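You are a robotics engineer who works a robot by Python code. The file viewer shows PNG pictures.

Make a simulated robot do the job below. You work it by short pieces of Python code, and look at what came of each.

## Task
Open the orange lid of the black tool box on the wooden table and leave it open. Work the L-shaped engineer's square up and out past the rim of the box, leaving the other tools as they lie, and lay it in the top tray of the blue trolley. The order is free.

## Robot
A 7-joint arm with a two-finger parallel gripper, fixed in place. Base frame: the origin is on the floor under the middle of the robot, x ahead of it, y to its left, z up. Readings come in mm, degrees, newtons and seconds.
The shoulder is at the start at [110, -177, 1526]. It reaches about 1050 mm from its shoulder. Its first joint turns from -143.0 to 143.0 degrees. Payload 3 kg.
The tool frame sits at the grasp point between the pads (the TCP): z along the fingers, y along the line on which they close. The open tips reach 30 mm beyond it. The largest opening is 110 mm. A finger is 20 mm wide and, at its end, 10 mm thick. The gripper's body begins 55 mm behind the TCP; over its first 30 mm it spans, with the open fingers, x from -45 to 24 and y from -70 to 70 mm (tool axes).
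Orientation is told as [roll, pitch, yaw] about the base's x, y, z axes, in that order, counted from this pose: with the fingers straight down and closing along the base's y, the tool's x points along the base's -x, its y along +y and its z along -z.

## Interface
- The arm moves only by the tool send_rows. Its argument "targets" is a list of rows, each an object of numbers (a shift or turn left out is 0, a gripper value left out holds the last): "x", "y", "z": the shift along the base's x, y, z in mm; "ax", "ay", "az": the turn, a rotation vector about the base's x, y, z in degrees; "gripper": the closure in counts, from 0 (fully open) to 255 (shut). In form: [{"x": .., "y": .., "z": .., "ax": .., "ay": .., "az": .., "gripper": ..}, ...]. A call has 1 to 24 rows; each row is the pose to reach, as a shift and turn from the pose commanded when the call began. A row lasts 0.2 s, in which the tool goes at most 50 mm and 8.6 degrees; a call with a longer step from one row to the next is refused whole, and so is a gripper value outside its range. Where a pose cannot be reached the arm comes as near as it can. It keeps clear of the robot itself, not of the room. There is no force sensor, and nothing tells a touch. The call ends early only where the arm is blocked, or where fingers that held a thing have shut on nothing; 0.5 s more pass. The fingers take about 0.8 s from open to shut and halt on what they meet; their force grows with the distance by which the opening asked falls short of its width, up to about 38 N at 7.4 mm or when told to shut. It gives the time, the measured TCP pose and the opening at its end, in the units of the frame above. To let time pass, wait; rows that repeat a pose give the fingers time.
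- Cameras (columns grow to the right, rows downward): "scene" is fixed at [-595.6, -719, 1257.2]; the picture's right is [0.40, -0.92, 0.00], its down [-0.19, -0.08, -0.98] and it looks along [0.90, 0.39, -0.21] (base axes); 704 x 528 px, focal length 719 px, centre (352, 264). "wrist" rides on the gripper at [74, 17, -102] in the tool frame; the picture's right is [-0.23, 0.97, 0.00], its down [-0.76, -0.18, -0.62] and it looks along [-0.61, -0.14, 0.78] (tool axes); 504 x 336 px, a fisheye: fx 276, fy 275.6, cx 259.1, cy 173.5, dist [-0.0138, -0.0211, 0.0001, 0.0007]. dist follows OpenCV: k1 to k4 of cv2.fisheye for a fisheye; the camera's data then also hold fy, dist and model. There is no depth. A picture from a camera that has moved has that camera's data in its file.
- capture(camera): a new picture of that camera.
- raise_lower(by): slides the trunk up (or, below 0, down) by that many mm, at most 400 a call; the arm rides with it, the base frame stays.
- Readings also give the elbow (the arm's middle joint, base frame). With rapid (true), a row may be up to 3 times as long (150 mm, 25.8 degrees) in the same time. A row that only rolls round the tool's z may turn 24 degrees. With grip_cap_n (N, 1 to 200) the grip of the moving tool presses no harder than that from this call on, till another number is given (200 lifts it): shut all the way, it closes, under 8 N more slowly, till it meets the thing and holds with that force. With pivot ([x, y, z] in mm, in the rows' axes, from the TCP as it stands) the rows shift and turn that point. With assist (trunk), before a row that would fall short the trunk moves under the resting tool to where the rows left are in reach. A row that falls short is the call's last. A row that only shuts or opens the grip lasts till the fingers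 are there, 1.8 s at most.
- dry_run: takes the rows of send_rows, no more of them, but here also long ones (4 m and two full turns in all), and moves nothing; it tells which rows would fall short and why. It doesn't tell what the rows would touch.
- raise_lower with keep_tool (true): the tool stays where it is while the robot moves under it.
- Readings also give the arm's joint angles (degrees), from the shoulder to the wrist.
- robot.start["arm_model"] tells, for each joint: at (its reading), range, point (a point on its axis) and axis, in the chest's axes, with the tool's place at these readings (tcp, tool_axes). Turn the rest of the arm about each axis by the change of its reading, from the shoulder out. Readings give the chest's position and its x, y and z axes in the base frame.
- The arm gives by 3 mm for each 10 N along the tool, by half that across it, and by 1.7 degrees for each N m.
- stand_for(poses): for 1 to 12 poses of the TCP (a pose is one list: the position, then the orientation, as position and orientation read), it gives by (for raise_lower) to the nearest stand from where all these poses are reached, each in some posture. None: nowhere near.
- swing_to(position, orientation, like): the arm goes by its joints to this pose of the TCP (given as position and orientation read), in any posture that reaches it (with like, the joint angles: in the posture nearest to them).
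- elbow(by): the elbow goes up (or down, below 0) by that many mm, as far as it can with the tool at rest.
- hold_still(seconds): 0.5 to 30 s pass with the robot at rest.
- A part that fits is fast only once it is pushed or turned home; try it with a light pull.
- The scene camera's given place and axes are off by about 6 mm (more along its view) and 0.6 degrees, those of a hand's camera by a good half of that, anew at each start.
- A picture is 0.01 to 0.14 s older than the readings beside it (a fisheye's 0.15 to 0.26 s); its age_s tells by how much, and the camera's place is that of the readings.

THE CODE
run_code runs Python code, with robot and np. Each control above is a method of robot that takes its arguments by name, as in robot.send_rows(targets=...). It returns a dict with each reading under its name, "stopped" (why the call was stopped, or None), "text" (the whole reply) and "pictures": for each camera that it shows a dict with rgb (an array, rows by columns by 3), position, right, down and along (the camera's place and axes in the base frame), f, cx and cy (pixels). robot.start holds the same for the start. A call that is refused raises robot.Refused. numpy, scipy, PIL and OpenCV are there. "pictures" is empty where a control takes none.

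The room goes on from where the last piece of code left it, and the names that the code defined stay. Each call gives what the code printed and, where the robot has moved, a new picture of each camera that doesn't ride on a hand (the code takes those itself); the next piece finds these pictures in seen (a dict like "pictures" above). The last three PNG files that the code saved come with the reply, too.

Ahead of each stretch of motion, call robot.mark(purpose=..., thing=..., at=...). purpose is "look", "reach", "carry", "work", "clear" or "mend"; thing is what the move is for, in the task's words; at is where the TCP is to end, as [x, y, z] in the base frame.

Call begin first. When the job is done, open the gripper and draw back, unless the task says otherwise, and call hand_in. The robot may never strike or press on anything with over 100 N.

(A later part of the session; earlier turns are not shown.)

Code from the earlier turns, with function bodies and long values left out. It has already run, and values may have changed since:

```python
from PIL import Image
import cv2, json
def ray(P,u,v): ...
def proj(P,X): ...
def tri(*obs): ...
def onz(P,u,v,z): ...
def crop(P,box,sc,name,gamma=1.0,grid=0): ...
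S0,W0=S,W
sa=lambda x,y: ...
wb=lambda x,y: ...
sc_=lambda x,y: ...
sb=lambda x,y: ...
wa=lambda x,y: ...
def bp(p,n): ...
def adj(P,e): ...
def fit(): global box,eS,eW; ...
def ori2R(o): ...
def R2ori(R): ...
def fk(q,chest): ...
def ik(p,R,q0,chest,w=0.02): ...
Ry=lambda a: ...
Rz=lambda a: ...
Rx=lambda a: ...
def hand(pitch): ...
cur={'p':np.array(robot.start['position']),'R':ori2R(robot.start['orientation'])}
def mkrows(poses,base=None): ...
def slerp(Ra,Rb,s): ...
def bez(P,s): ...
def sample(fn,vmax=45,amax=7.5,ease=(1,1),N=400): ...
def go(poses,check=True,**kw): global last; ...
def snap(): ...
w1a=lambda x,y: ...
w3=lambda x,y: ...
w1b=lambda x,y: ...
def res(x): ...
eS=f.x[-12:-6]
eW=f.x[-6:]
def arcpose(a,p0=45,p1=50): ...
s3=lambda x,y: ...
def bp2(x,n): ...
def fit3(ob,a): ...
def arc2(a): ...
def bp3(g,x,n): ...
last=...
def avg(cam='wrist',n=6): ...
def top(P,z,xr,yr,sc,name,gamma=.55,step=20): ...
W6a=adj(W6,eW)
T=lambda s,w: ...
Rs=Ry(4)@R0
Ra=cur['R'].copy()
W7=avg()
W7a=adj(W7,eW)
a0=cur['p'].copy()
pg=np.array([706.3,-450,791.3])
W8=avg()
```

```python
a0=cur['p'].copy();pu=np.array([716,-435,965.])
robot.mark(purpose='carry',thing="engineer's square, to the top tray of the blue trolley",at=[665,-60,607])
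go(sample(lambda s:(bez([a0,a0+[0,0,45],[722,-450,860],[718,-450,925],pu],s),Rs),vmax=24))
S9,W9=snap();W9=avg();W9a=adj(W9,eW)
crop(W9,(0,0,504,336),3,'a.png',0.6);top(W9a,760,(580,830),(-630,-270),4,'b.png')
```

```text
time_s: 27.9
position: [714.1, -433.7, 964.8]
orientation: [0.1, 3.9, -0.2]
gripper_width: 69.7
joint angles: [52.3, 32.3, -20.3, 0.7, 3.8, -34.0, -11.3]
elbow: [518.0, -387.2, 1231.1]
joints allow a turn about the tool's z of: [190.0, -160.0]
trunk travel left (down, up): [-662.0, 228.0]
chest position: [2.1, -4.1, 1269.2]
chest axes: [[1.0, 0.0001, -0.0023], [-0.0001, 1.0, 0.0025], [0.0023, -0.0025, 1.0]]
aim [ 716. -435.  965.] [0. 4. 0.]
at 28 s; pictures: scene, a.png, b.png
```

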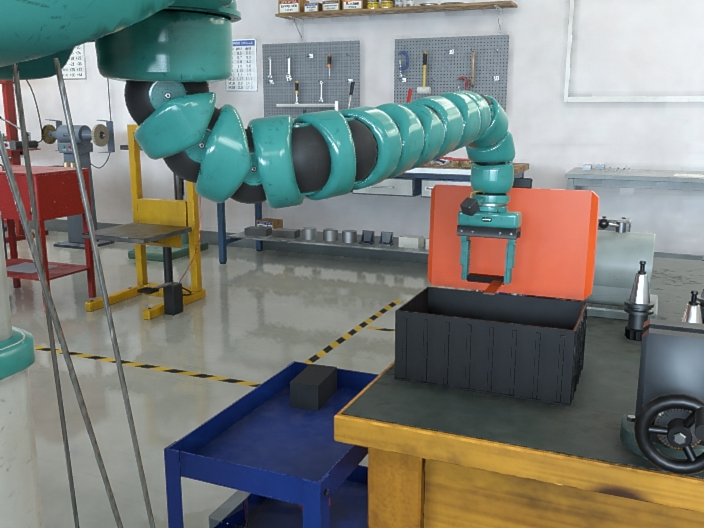

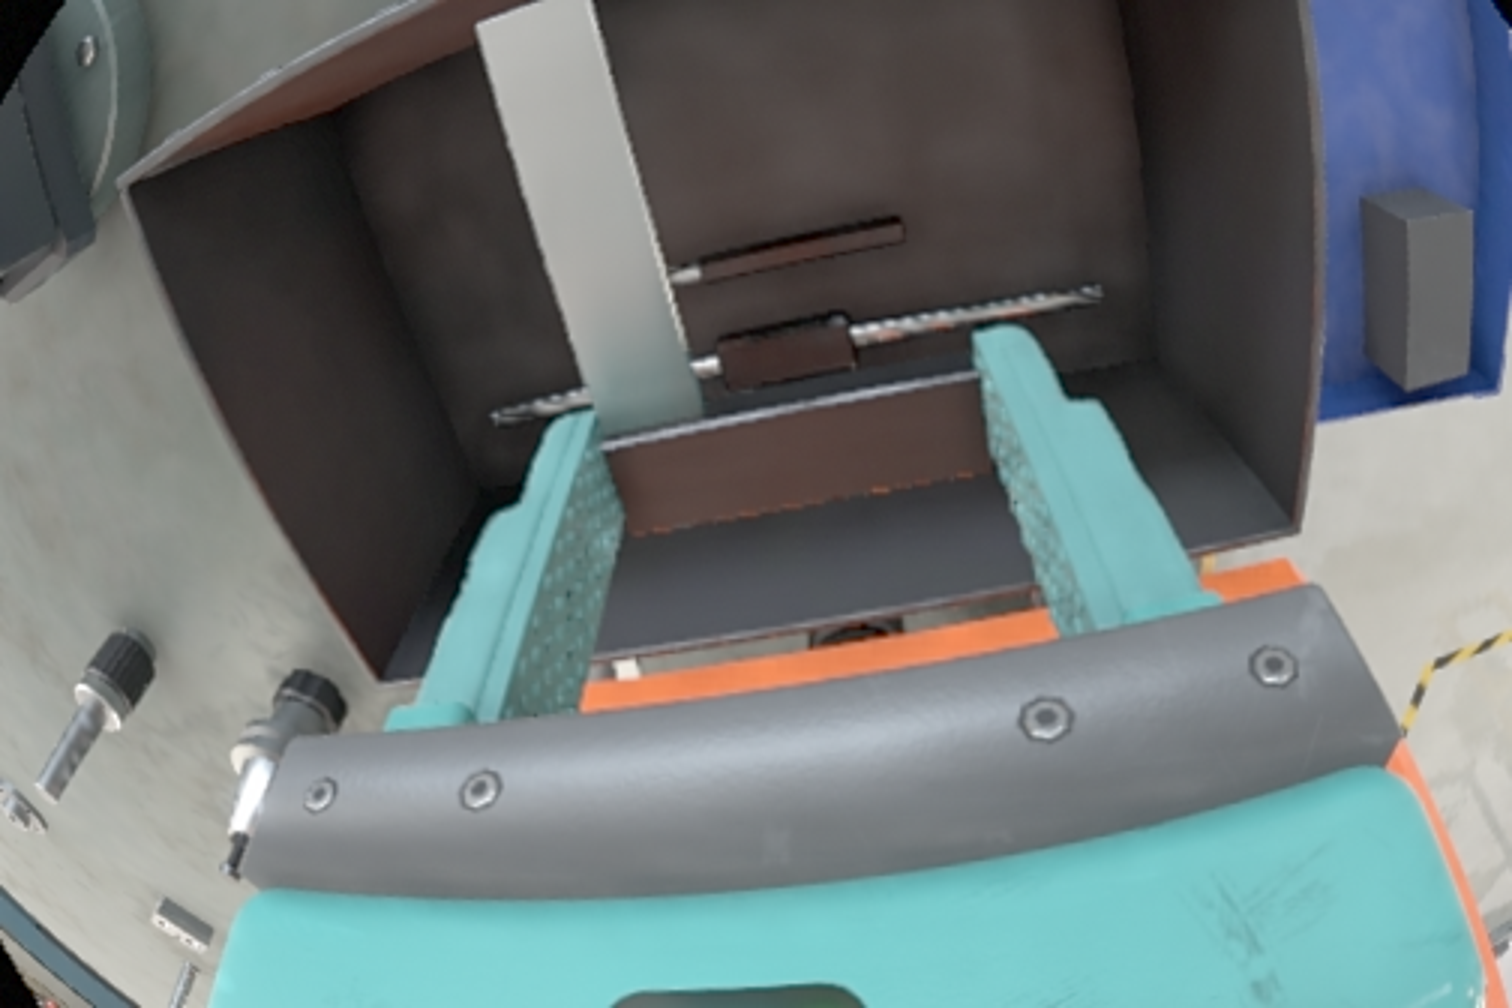

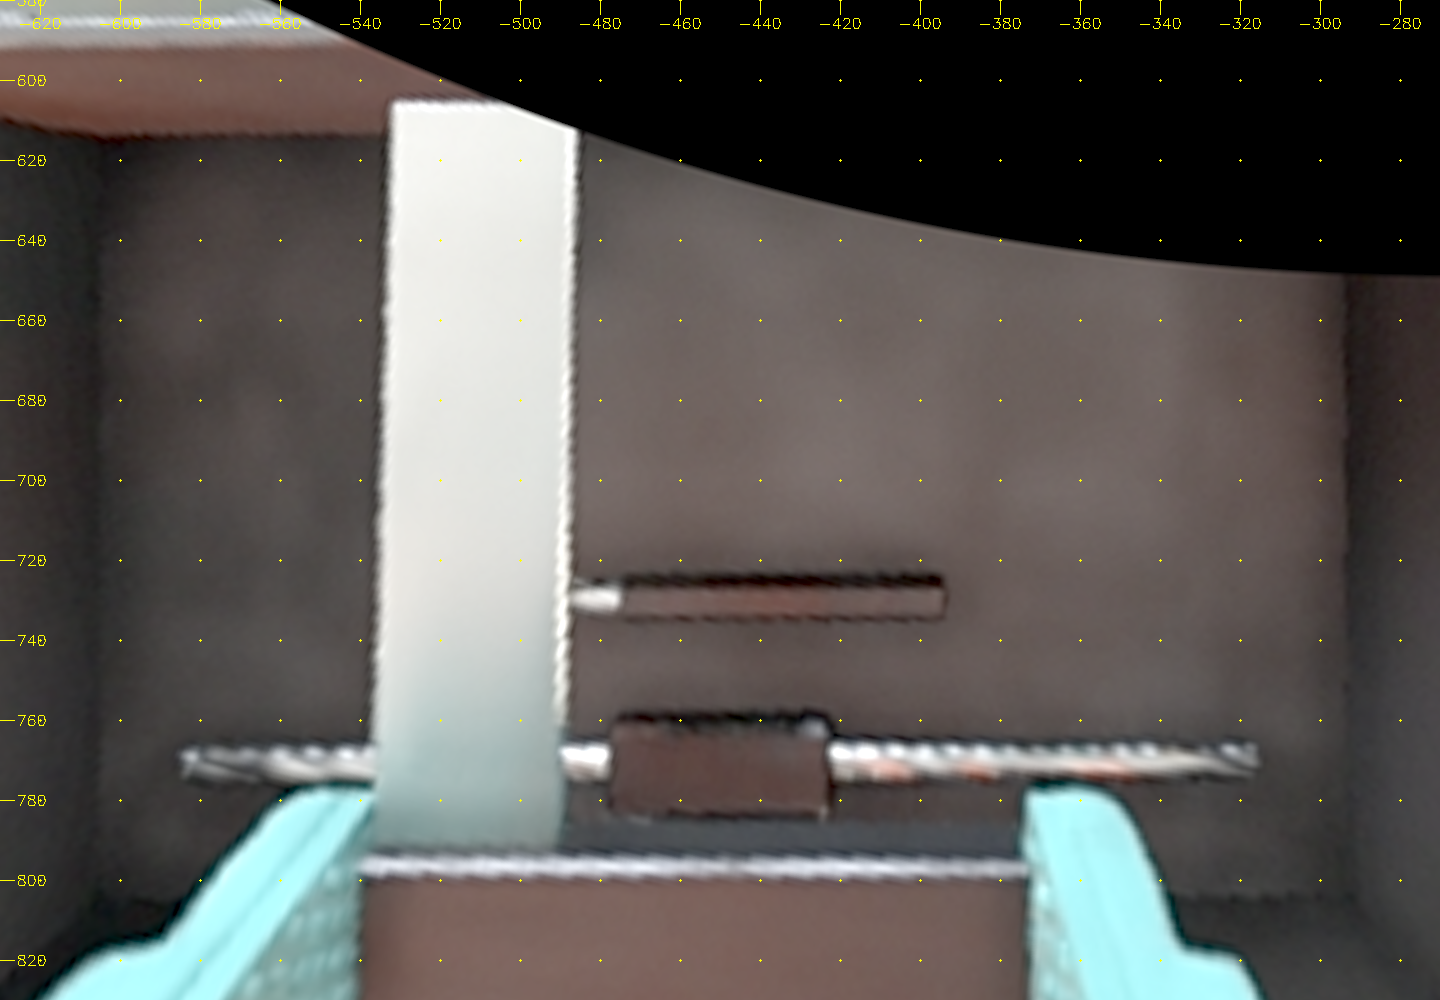

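```python
a0=cur['p'].copy();ph=np.array([668,-55,650.])
way=sample(lambda s:(bez([a0,[720,-250,1000],[725,-90,985],[680,-55,830],ph],s),Rs),vmax=38)
print(np.array([w[0] for w in way]))
go(way)
S10,W10=snap();W10=avg();W10a=adj(W10,eW)
crop(W10,(0,0,504,336),3,'a.png',0.6);crop(S10,(150,320,400,528),5,'b.png',0.6)
```

```text
[[ 716.4 -418.4  968. ]
 [ 717.  -388.9  972.6]
 [ 717.6 -351.7  976.7]
 [ 718.  -314.4  978.5]
 [ 717.9 -277.   977.5]
 [ 717.1 -239.9  972.8]
 [ 715.3 -203.8  963.3]
 [ 712.3 -169.8  948.1]
 [ 708.2 -139.4  926.8]
 [ 703.  -114.1  899.9]
 [ 697.2  -94.2  868.7]
 [ 691.2  -79.6  834.9]
 [ 685.3  -69.2  799.4]
 [ 680.   -62.2  763.1]
 [ 675.2  -57.9  726.3]
 [ 671.2  -55.7  689.1]
 [ 668.9  -55.1  663.1]
 [ 668.   -55.   650. ]]
time_s: 32.7
position: [667.8, -55.1, 648.5]
orientation: [0.1, 3.9, -0.1]
gripper_width: 69.7
joint angles: [16.2, 22.2, -17.1, -2.0, -13.0, -22.2, 22.1]
elbow: [519.8, -124.4, 1014.6]
joints allow a turn about the tool's z of: [160.0, -190.0]
trunk travel left (down, up): [-662.0, 228.0]
chest position: [2.7, -1.9, 1269.6]
chest axes: [[1.0, 0.0, -0.0023], [0.0, 1.0, 0.0011], [0.0023, -0.0011, 1.0]]
aim [668. -55. 650.] [0. 4. 0.]
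at 33 s; pictures: scene, a.png, b.png
```

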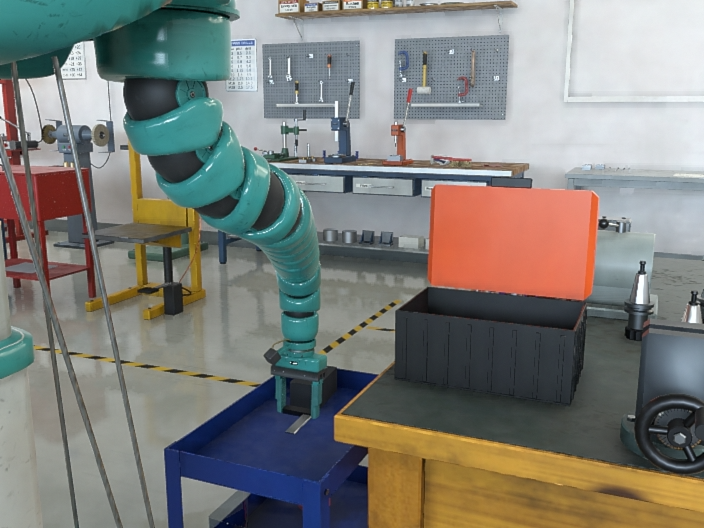

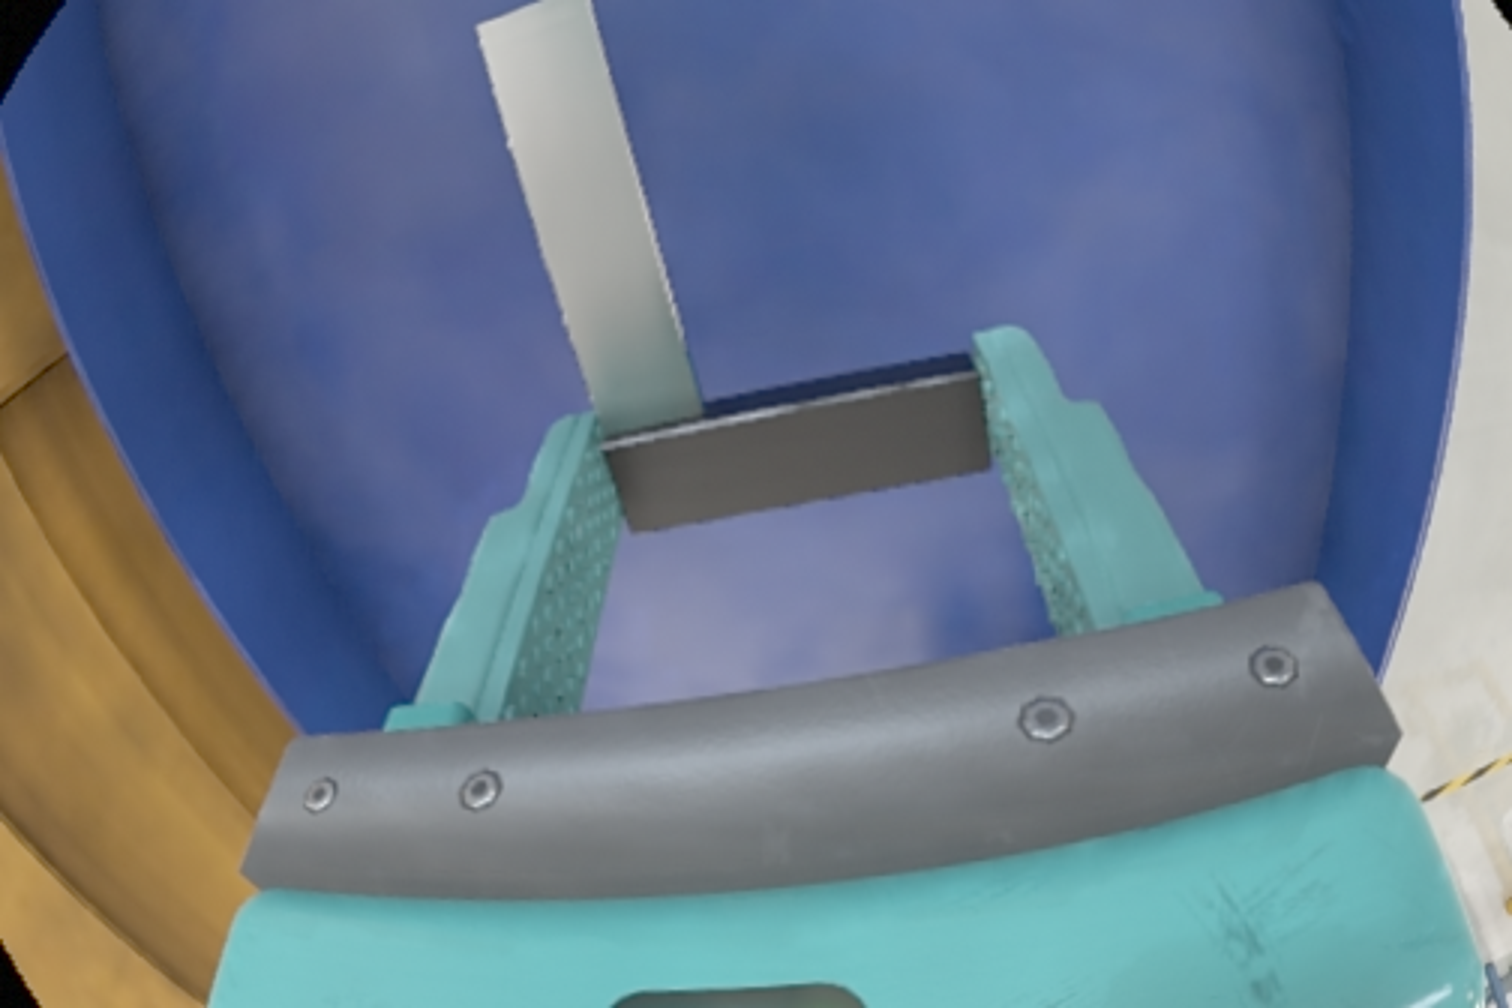

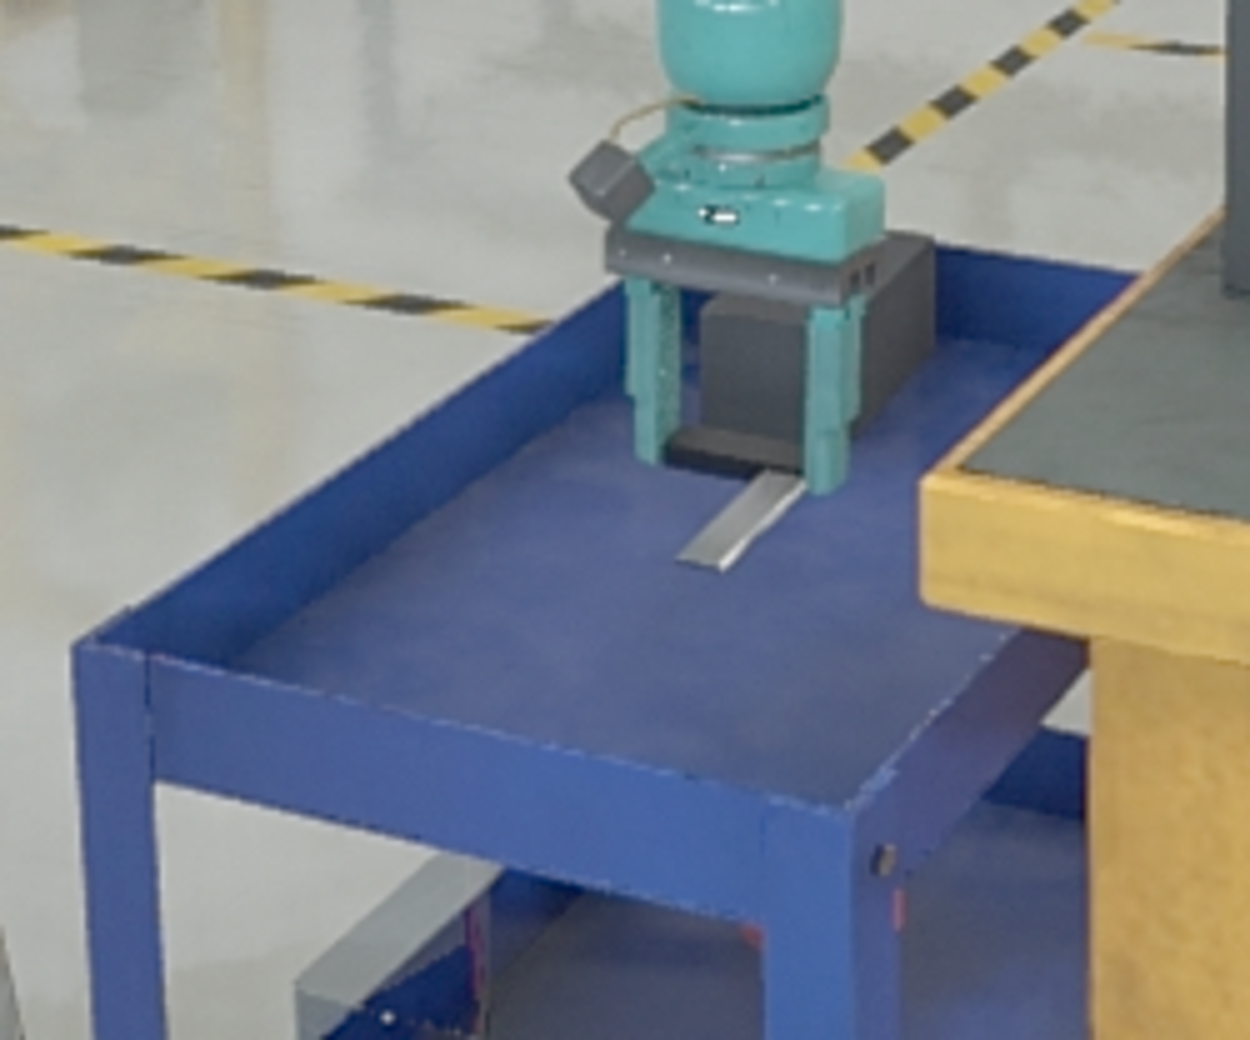

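```python
S10a=adj(S10,eS);s10=lambda x,y:(150+x/5-.5,320+y/5-.5)
def plane(P,a,b):
    o,d1=ray(P,*a);_,d2=ray(P,*b);n=np.cross(d1,d2);return o,n/np.linalg.norm(n)
def hit(P,uv,pl):
    o,d=ray(P,*uv);return o+d*((pl[0]-o)@pl[1])/(d@pl[1])
rimL=plane(S10a,s10(140,612),s10(620,285));flL=plane(S10a,s10(235,660),s10(620,385))
for uv in ((1472,150),(1450,400),(1400,620)):print('rim L',hit(W10a,w3(*uv),rimL))
for uv in ((1352,150),(1345,380),(1320,570)):print('floor L',hit(W10a,w3(*uv),flL))
rimR=plane(S10a,s10(850,805),s10(1010,635))
for uv in ((10,160),(75,370),(230,640)):print('rim R',hit(W10a,w3(*uv),rimR))
for z in (570,573,576,579): print(z,onz(W10a,*w3(1345,380),z),onz(W10a,*w3(190,310),z))
pm=np.array(last['position']);Rm=ori2R(last['orientation'])
print((proj(S10a,pm+Rm@[10,-40,29.5])+.5-[150,320])*5,(proj(S10a,pm+Rm@[10,40,29.5])+.5-[150,320])*5)
top(W10a,574,(560,800),(-300,200),3,'a.png',gamma=.9)
```

```text
rim L [629.7 104.9 615.1]
rim L [691.  101.  617.8]
rim L [769.  107.4 612.4]
floor L [640.6  99.  570.8]
floor L [710.8 101.2 568. ]
floor L [790.3 108.2 561.2]
rim R [ 546.1 -219.1  620. ]
rim R [ 606.1 -221.1  622. ]
rim R [ 693.7 -221.6  621.8]
570 [709.6  99.7 570. ] [ 612.1 -222.5  570. ]
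573 [707.8  97.5 573. ] [ 611.8 -219.6  573. ]
576 [706.   95.3 576. ] [ 611.6 -216.6  576. ]
579 [704.2  93.1 579. ] [ 611.4 -213.7  579. ]
[[814.2 497.1]] [[645.4 465.6]]
at 33 s; pictures: a.png
```

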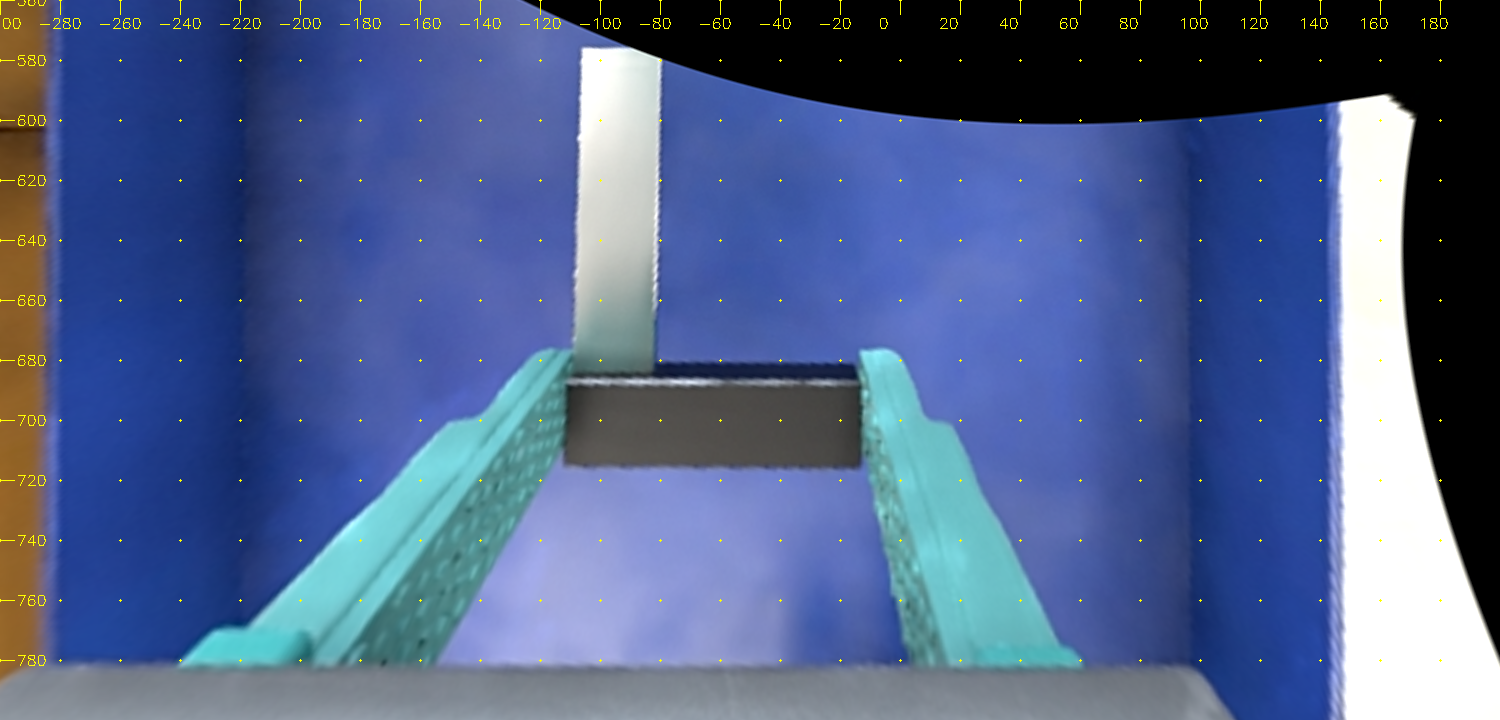

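```python
a0=cur['p'].copy();pd=np.array([668,-55,606.5])
r=go([(a0+(pd-a0)*s,Rs) for s in (.18,.48,.74,.9,.97,1)])
Wb=robot.capture(camera='wrist')['pictures']['wrist']
if r:
    robot.mark(purpose='clear',thing="engineer's square in the top tray",at=[668,-55,800])
    go([(pd,Rs,45)])
S11,W11=snap()
crop(Wb,(0,0,504,336),2,'a.png',0.6);crop(W11,(0,0,504,336),2,'b.png',0.6)
```

```text
NOT SENT would fall short: row 5, 6 (row 5: the arm can't take that pose from this posture; short by 3.0 mm and 0.0 degrees; the last pose is in reach with the trunk moved by -50.0 mm; with assist the robot looks for a place from which the rows are in reach)
at 33 s; pictures: scene, a.png, b.png
```

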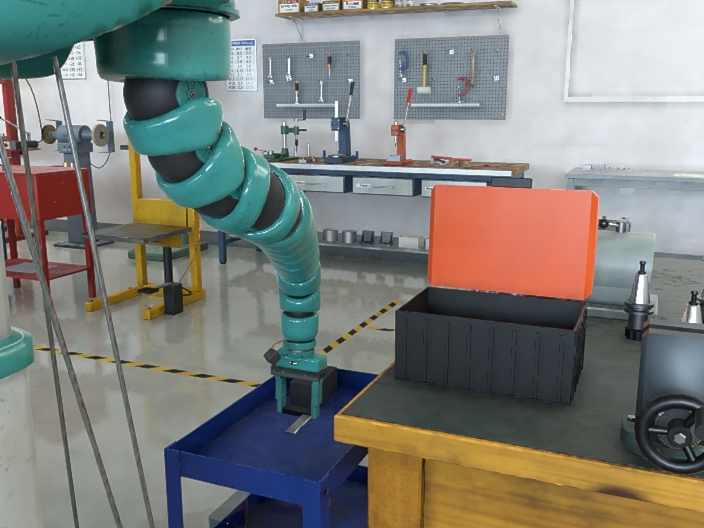

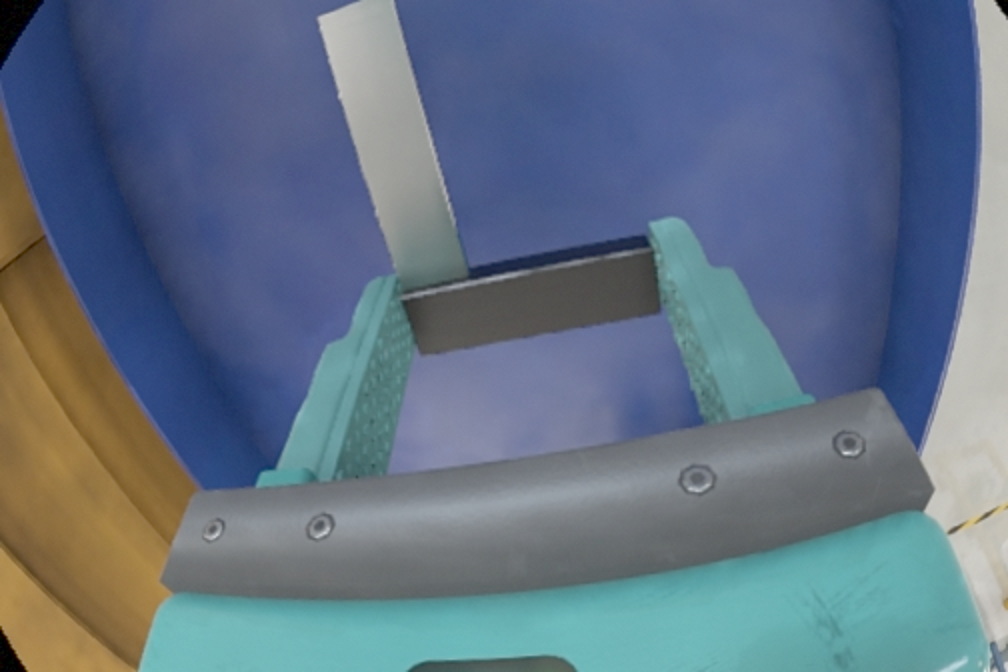

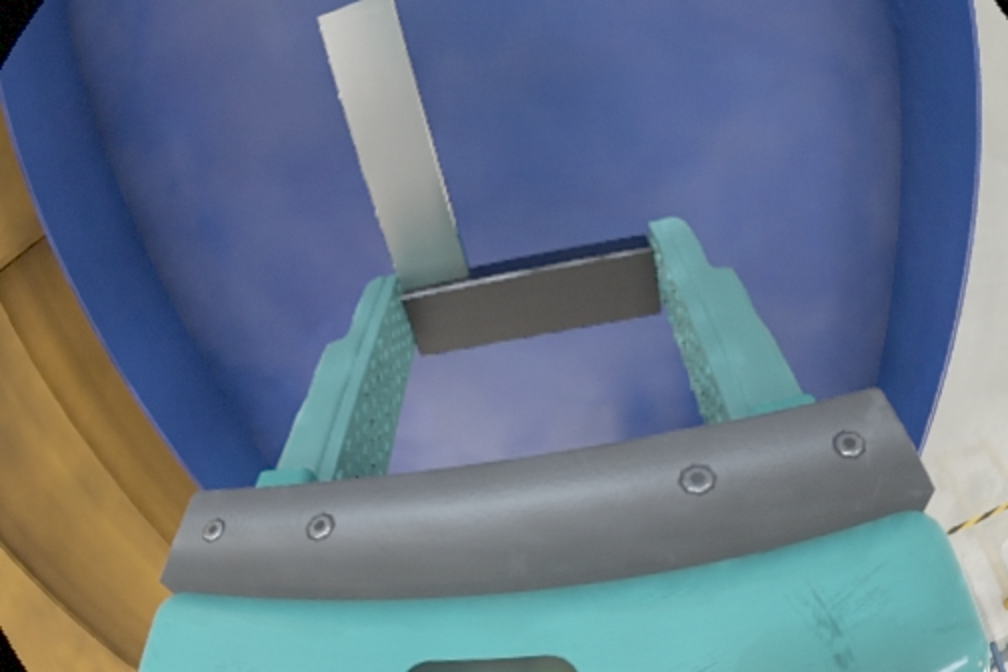

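```python
a0=cur['p'].copy();pd=np.array([643,-57,606.5])
robot.mark(purpose='carry',thing="engineer's square, to the top tray of the blue trolley",at=[float(v) for v in pd])
r=go([(bez([a0,pd+[0,0,22],pd],s),Rs) for s in (.16,.42,.66,.83,.94,1)])
Wb=robot.capture(camera='wrist')['pictures']['wrist']
if r:
    robot.mark(purpose='clear',thing="engineer's square in the top tray",at=[665,-57,780])
    go([(pd,Rs,45)])
S11,W11=snap()
crop(Wb,(0,0,504,336),2,'a.png',0.6);crop(W11,(0,0,504,336),2,'b.png',0.6)
```

```text
time_s: 34.2
position: [642.8, -56.7, 607.0]
orientation: [0.1, 3.9, -0.1]
gripper_width: 69.7
joint angles: [15.0, 20.7, -15.9, -2.4, -15.1, -20.4, 22.2]
elbow: [503.6, -123.9, 984.2]
joints allow a turn about the tool's z of: [160.0, -190.0]
trunk travel left (down, up): [-662.0, 228.0]
chest position: [2.6, -1.9, 1269.6]
chest axes: [[1.0, -0.0001, -0.0022], [0.0001, 1.0, 0.0011], [0.0022, -0.0011, 1.0]]
aim [643.  -57.  606.5] [0. 4. 0.]
time_s: 35.0
position: [642.7, -56.8, 607.1]
orientation: [0.2, 3.9, -0.1]
gripper_width: 90.6
joint angles: [14.8, 20.6, -15.8, -2.1, -15.0, -20.6, 22.0]
elbow: [502.5, -120.6, 981.8]
joints allow a turn about the tool's z of: [160.0, -190.0]
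trunk travel left (down, up): [-662.0, 228.0]
chest position: [2.4, -1.9, 1269.6]
chest axes: [[1.0, 0.0, -0.0021], [0.0, 1.0, 0.0011], [0.0021, -0.0011, 1.0]]
aim [643.  -57.  606.5] [0. 4. 0.]
at 35 s; pictures: scene, a.png, b.png
```

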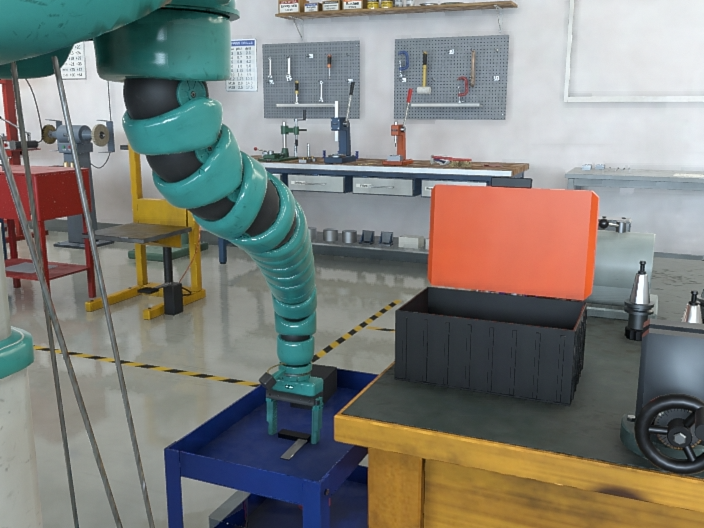

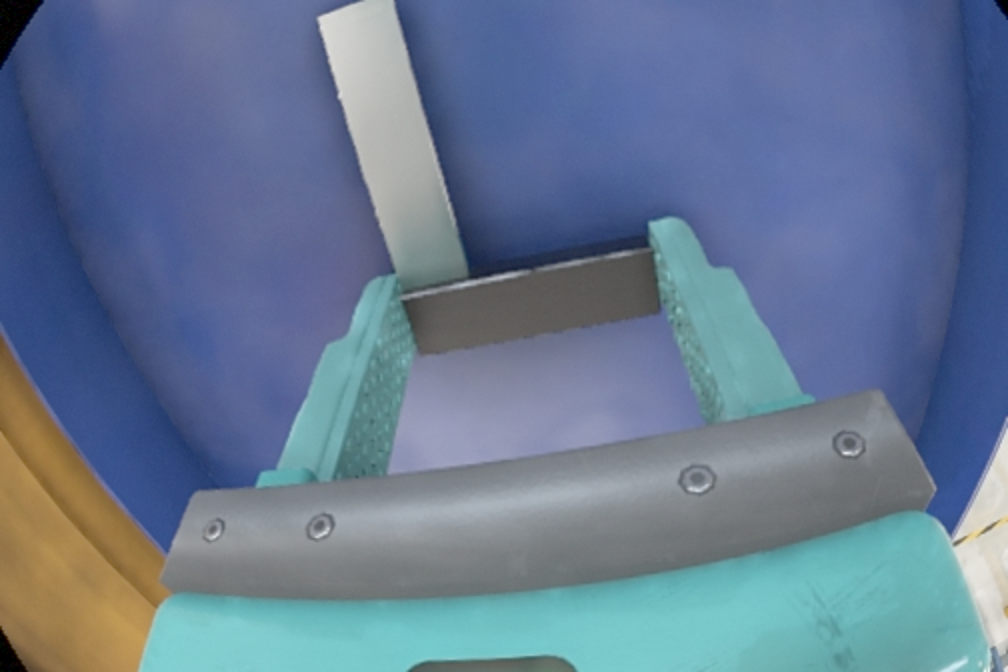

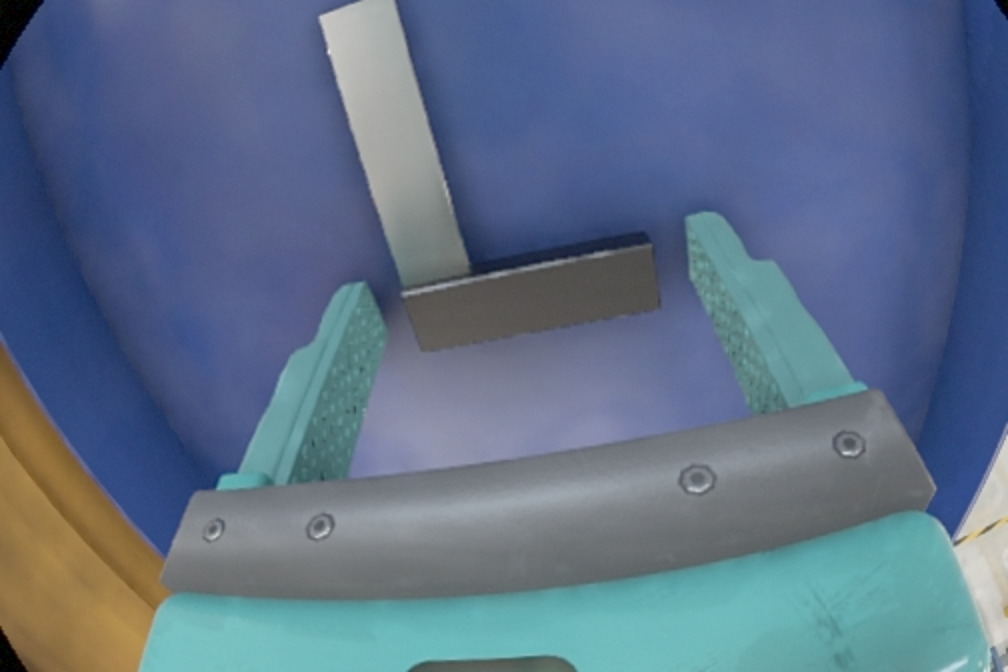

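```python
a0=cur['p'].copy();pe=np.array([660,-57,790.])
robot.mark(purpose='clear',thing="engineer's square in the top tray",at=[float(v) for v in pe])
go(sample(lambda s:(a0+(pe-a0)*s,Rs,0),vmax=40))
S12,W12=snap()
crop(W12,(0,0,504,336),2,'a.png',0.7);crop(S12,(150,150,704,528),3,'b.png',0.7)
d=np.abs(S12['rgb'].astype(float)-S0['rgb']).mean(2);Image.fromarray(np.clip(d*5,0,255).astype(np.uint8)).resize((1408,1056)).save('c.png')
```

```text
time_s: 37.1
position: [660.7, -57.3, 789.8]
orientation: [0.0, 3.9, -0.1]
gripper_width: 109.6
joint angles: [34.4, 32.2, -33.2, -8.1, 9.1, -21.3, 27.4]
elbow: [522.3, -137.9, 1159.8]
joints allow a turn about the tool's z of: [160.0, -200.0]
trunk travel left (down, up): [-662.0, 228.0]
chest position: [2.7, -1.7, 1271.7]
chest axes: [[1.0, 0.0, -0.0022], [0.0, 1.0, 0.0013], [0.0022, -0.0013, 1.0]]
aim [660. -57. 790.] [0. 4. 0.]
at 37 s; pictures: scene, a.png, b.png, c.png
```

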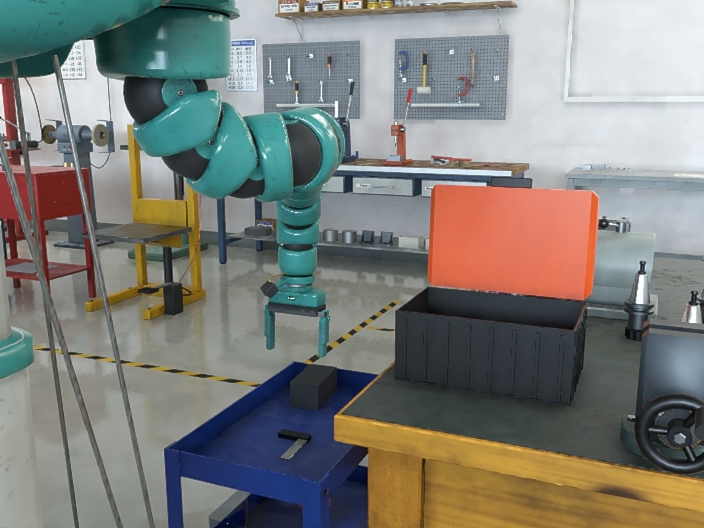

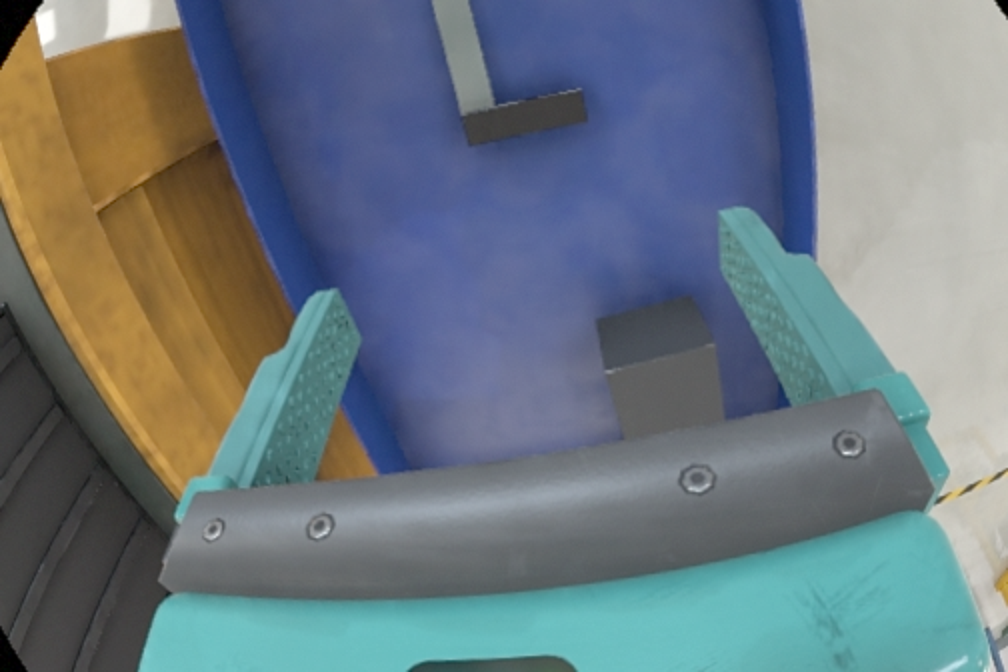

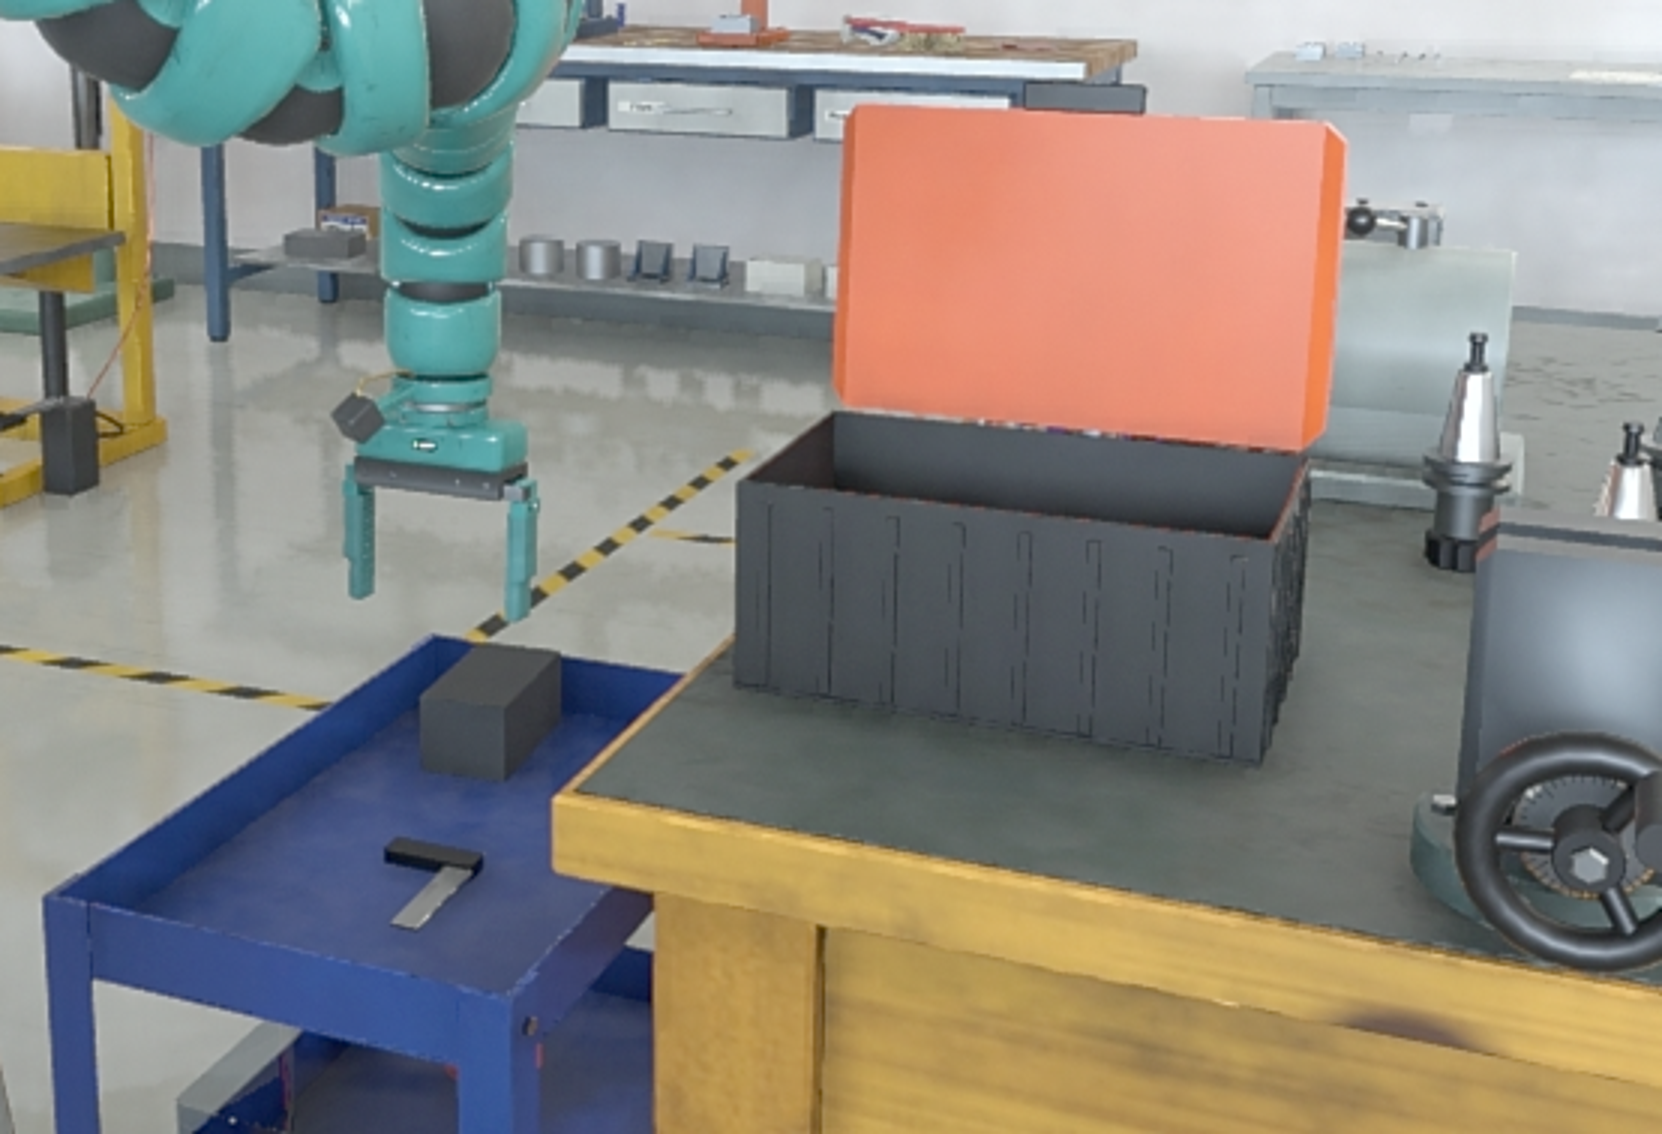

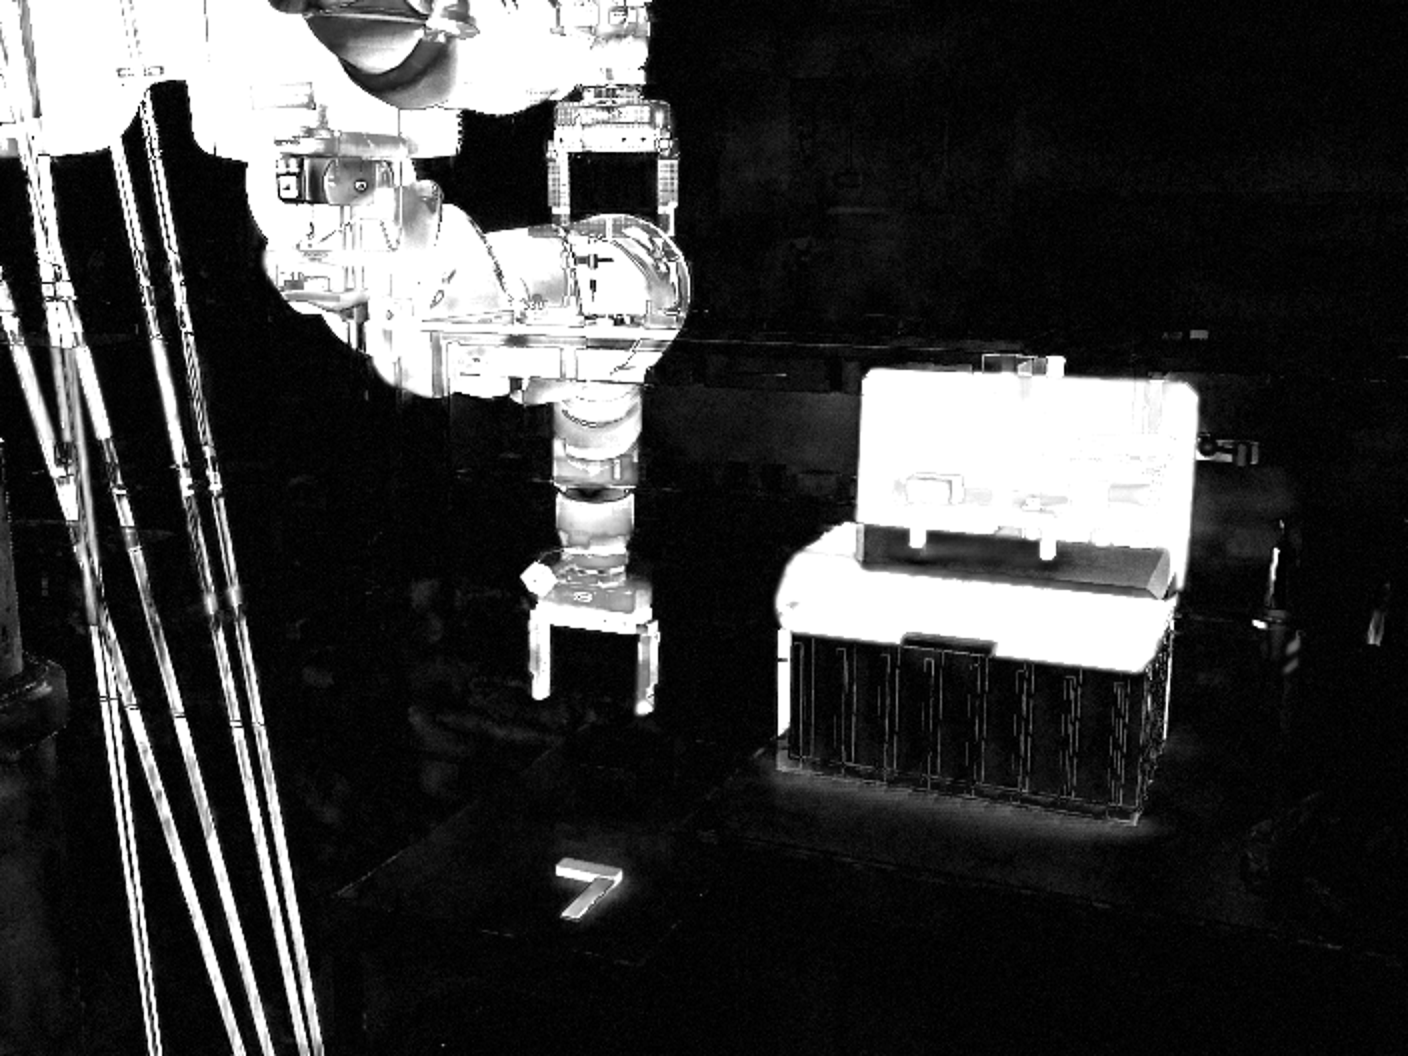

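Request:
hand_in()

```text
Handed in.
```

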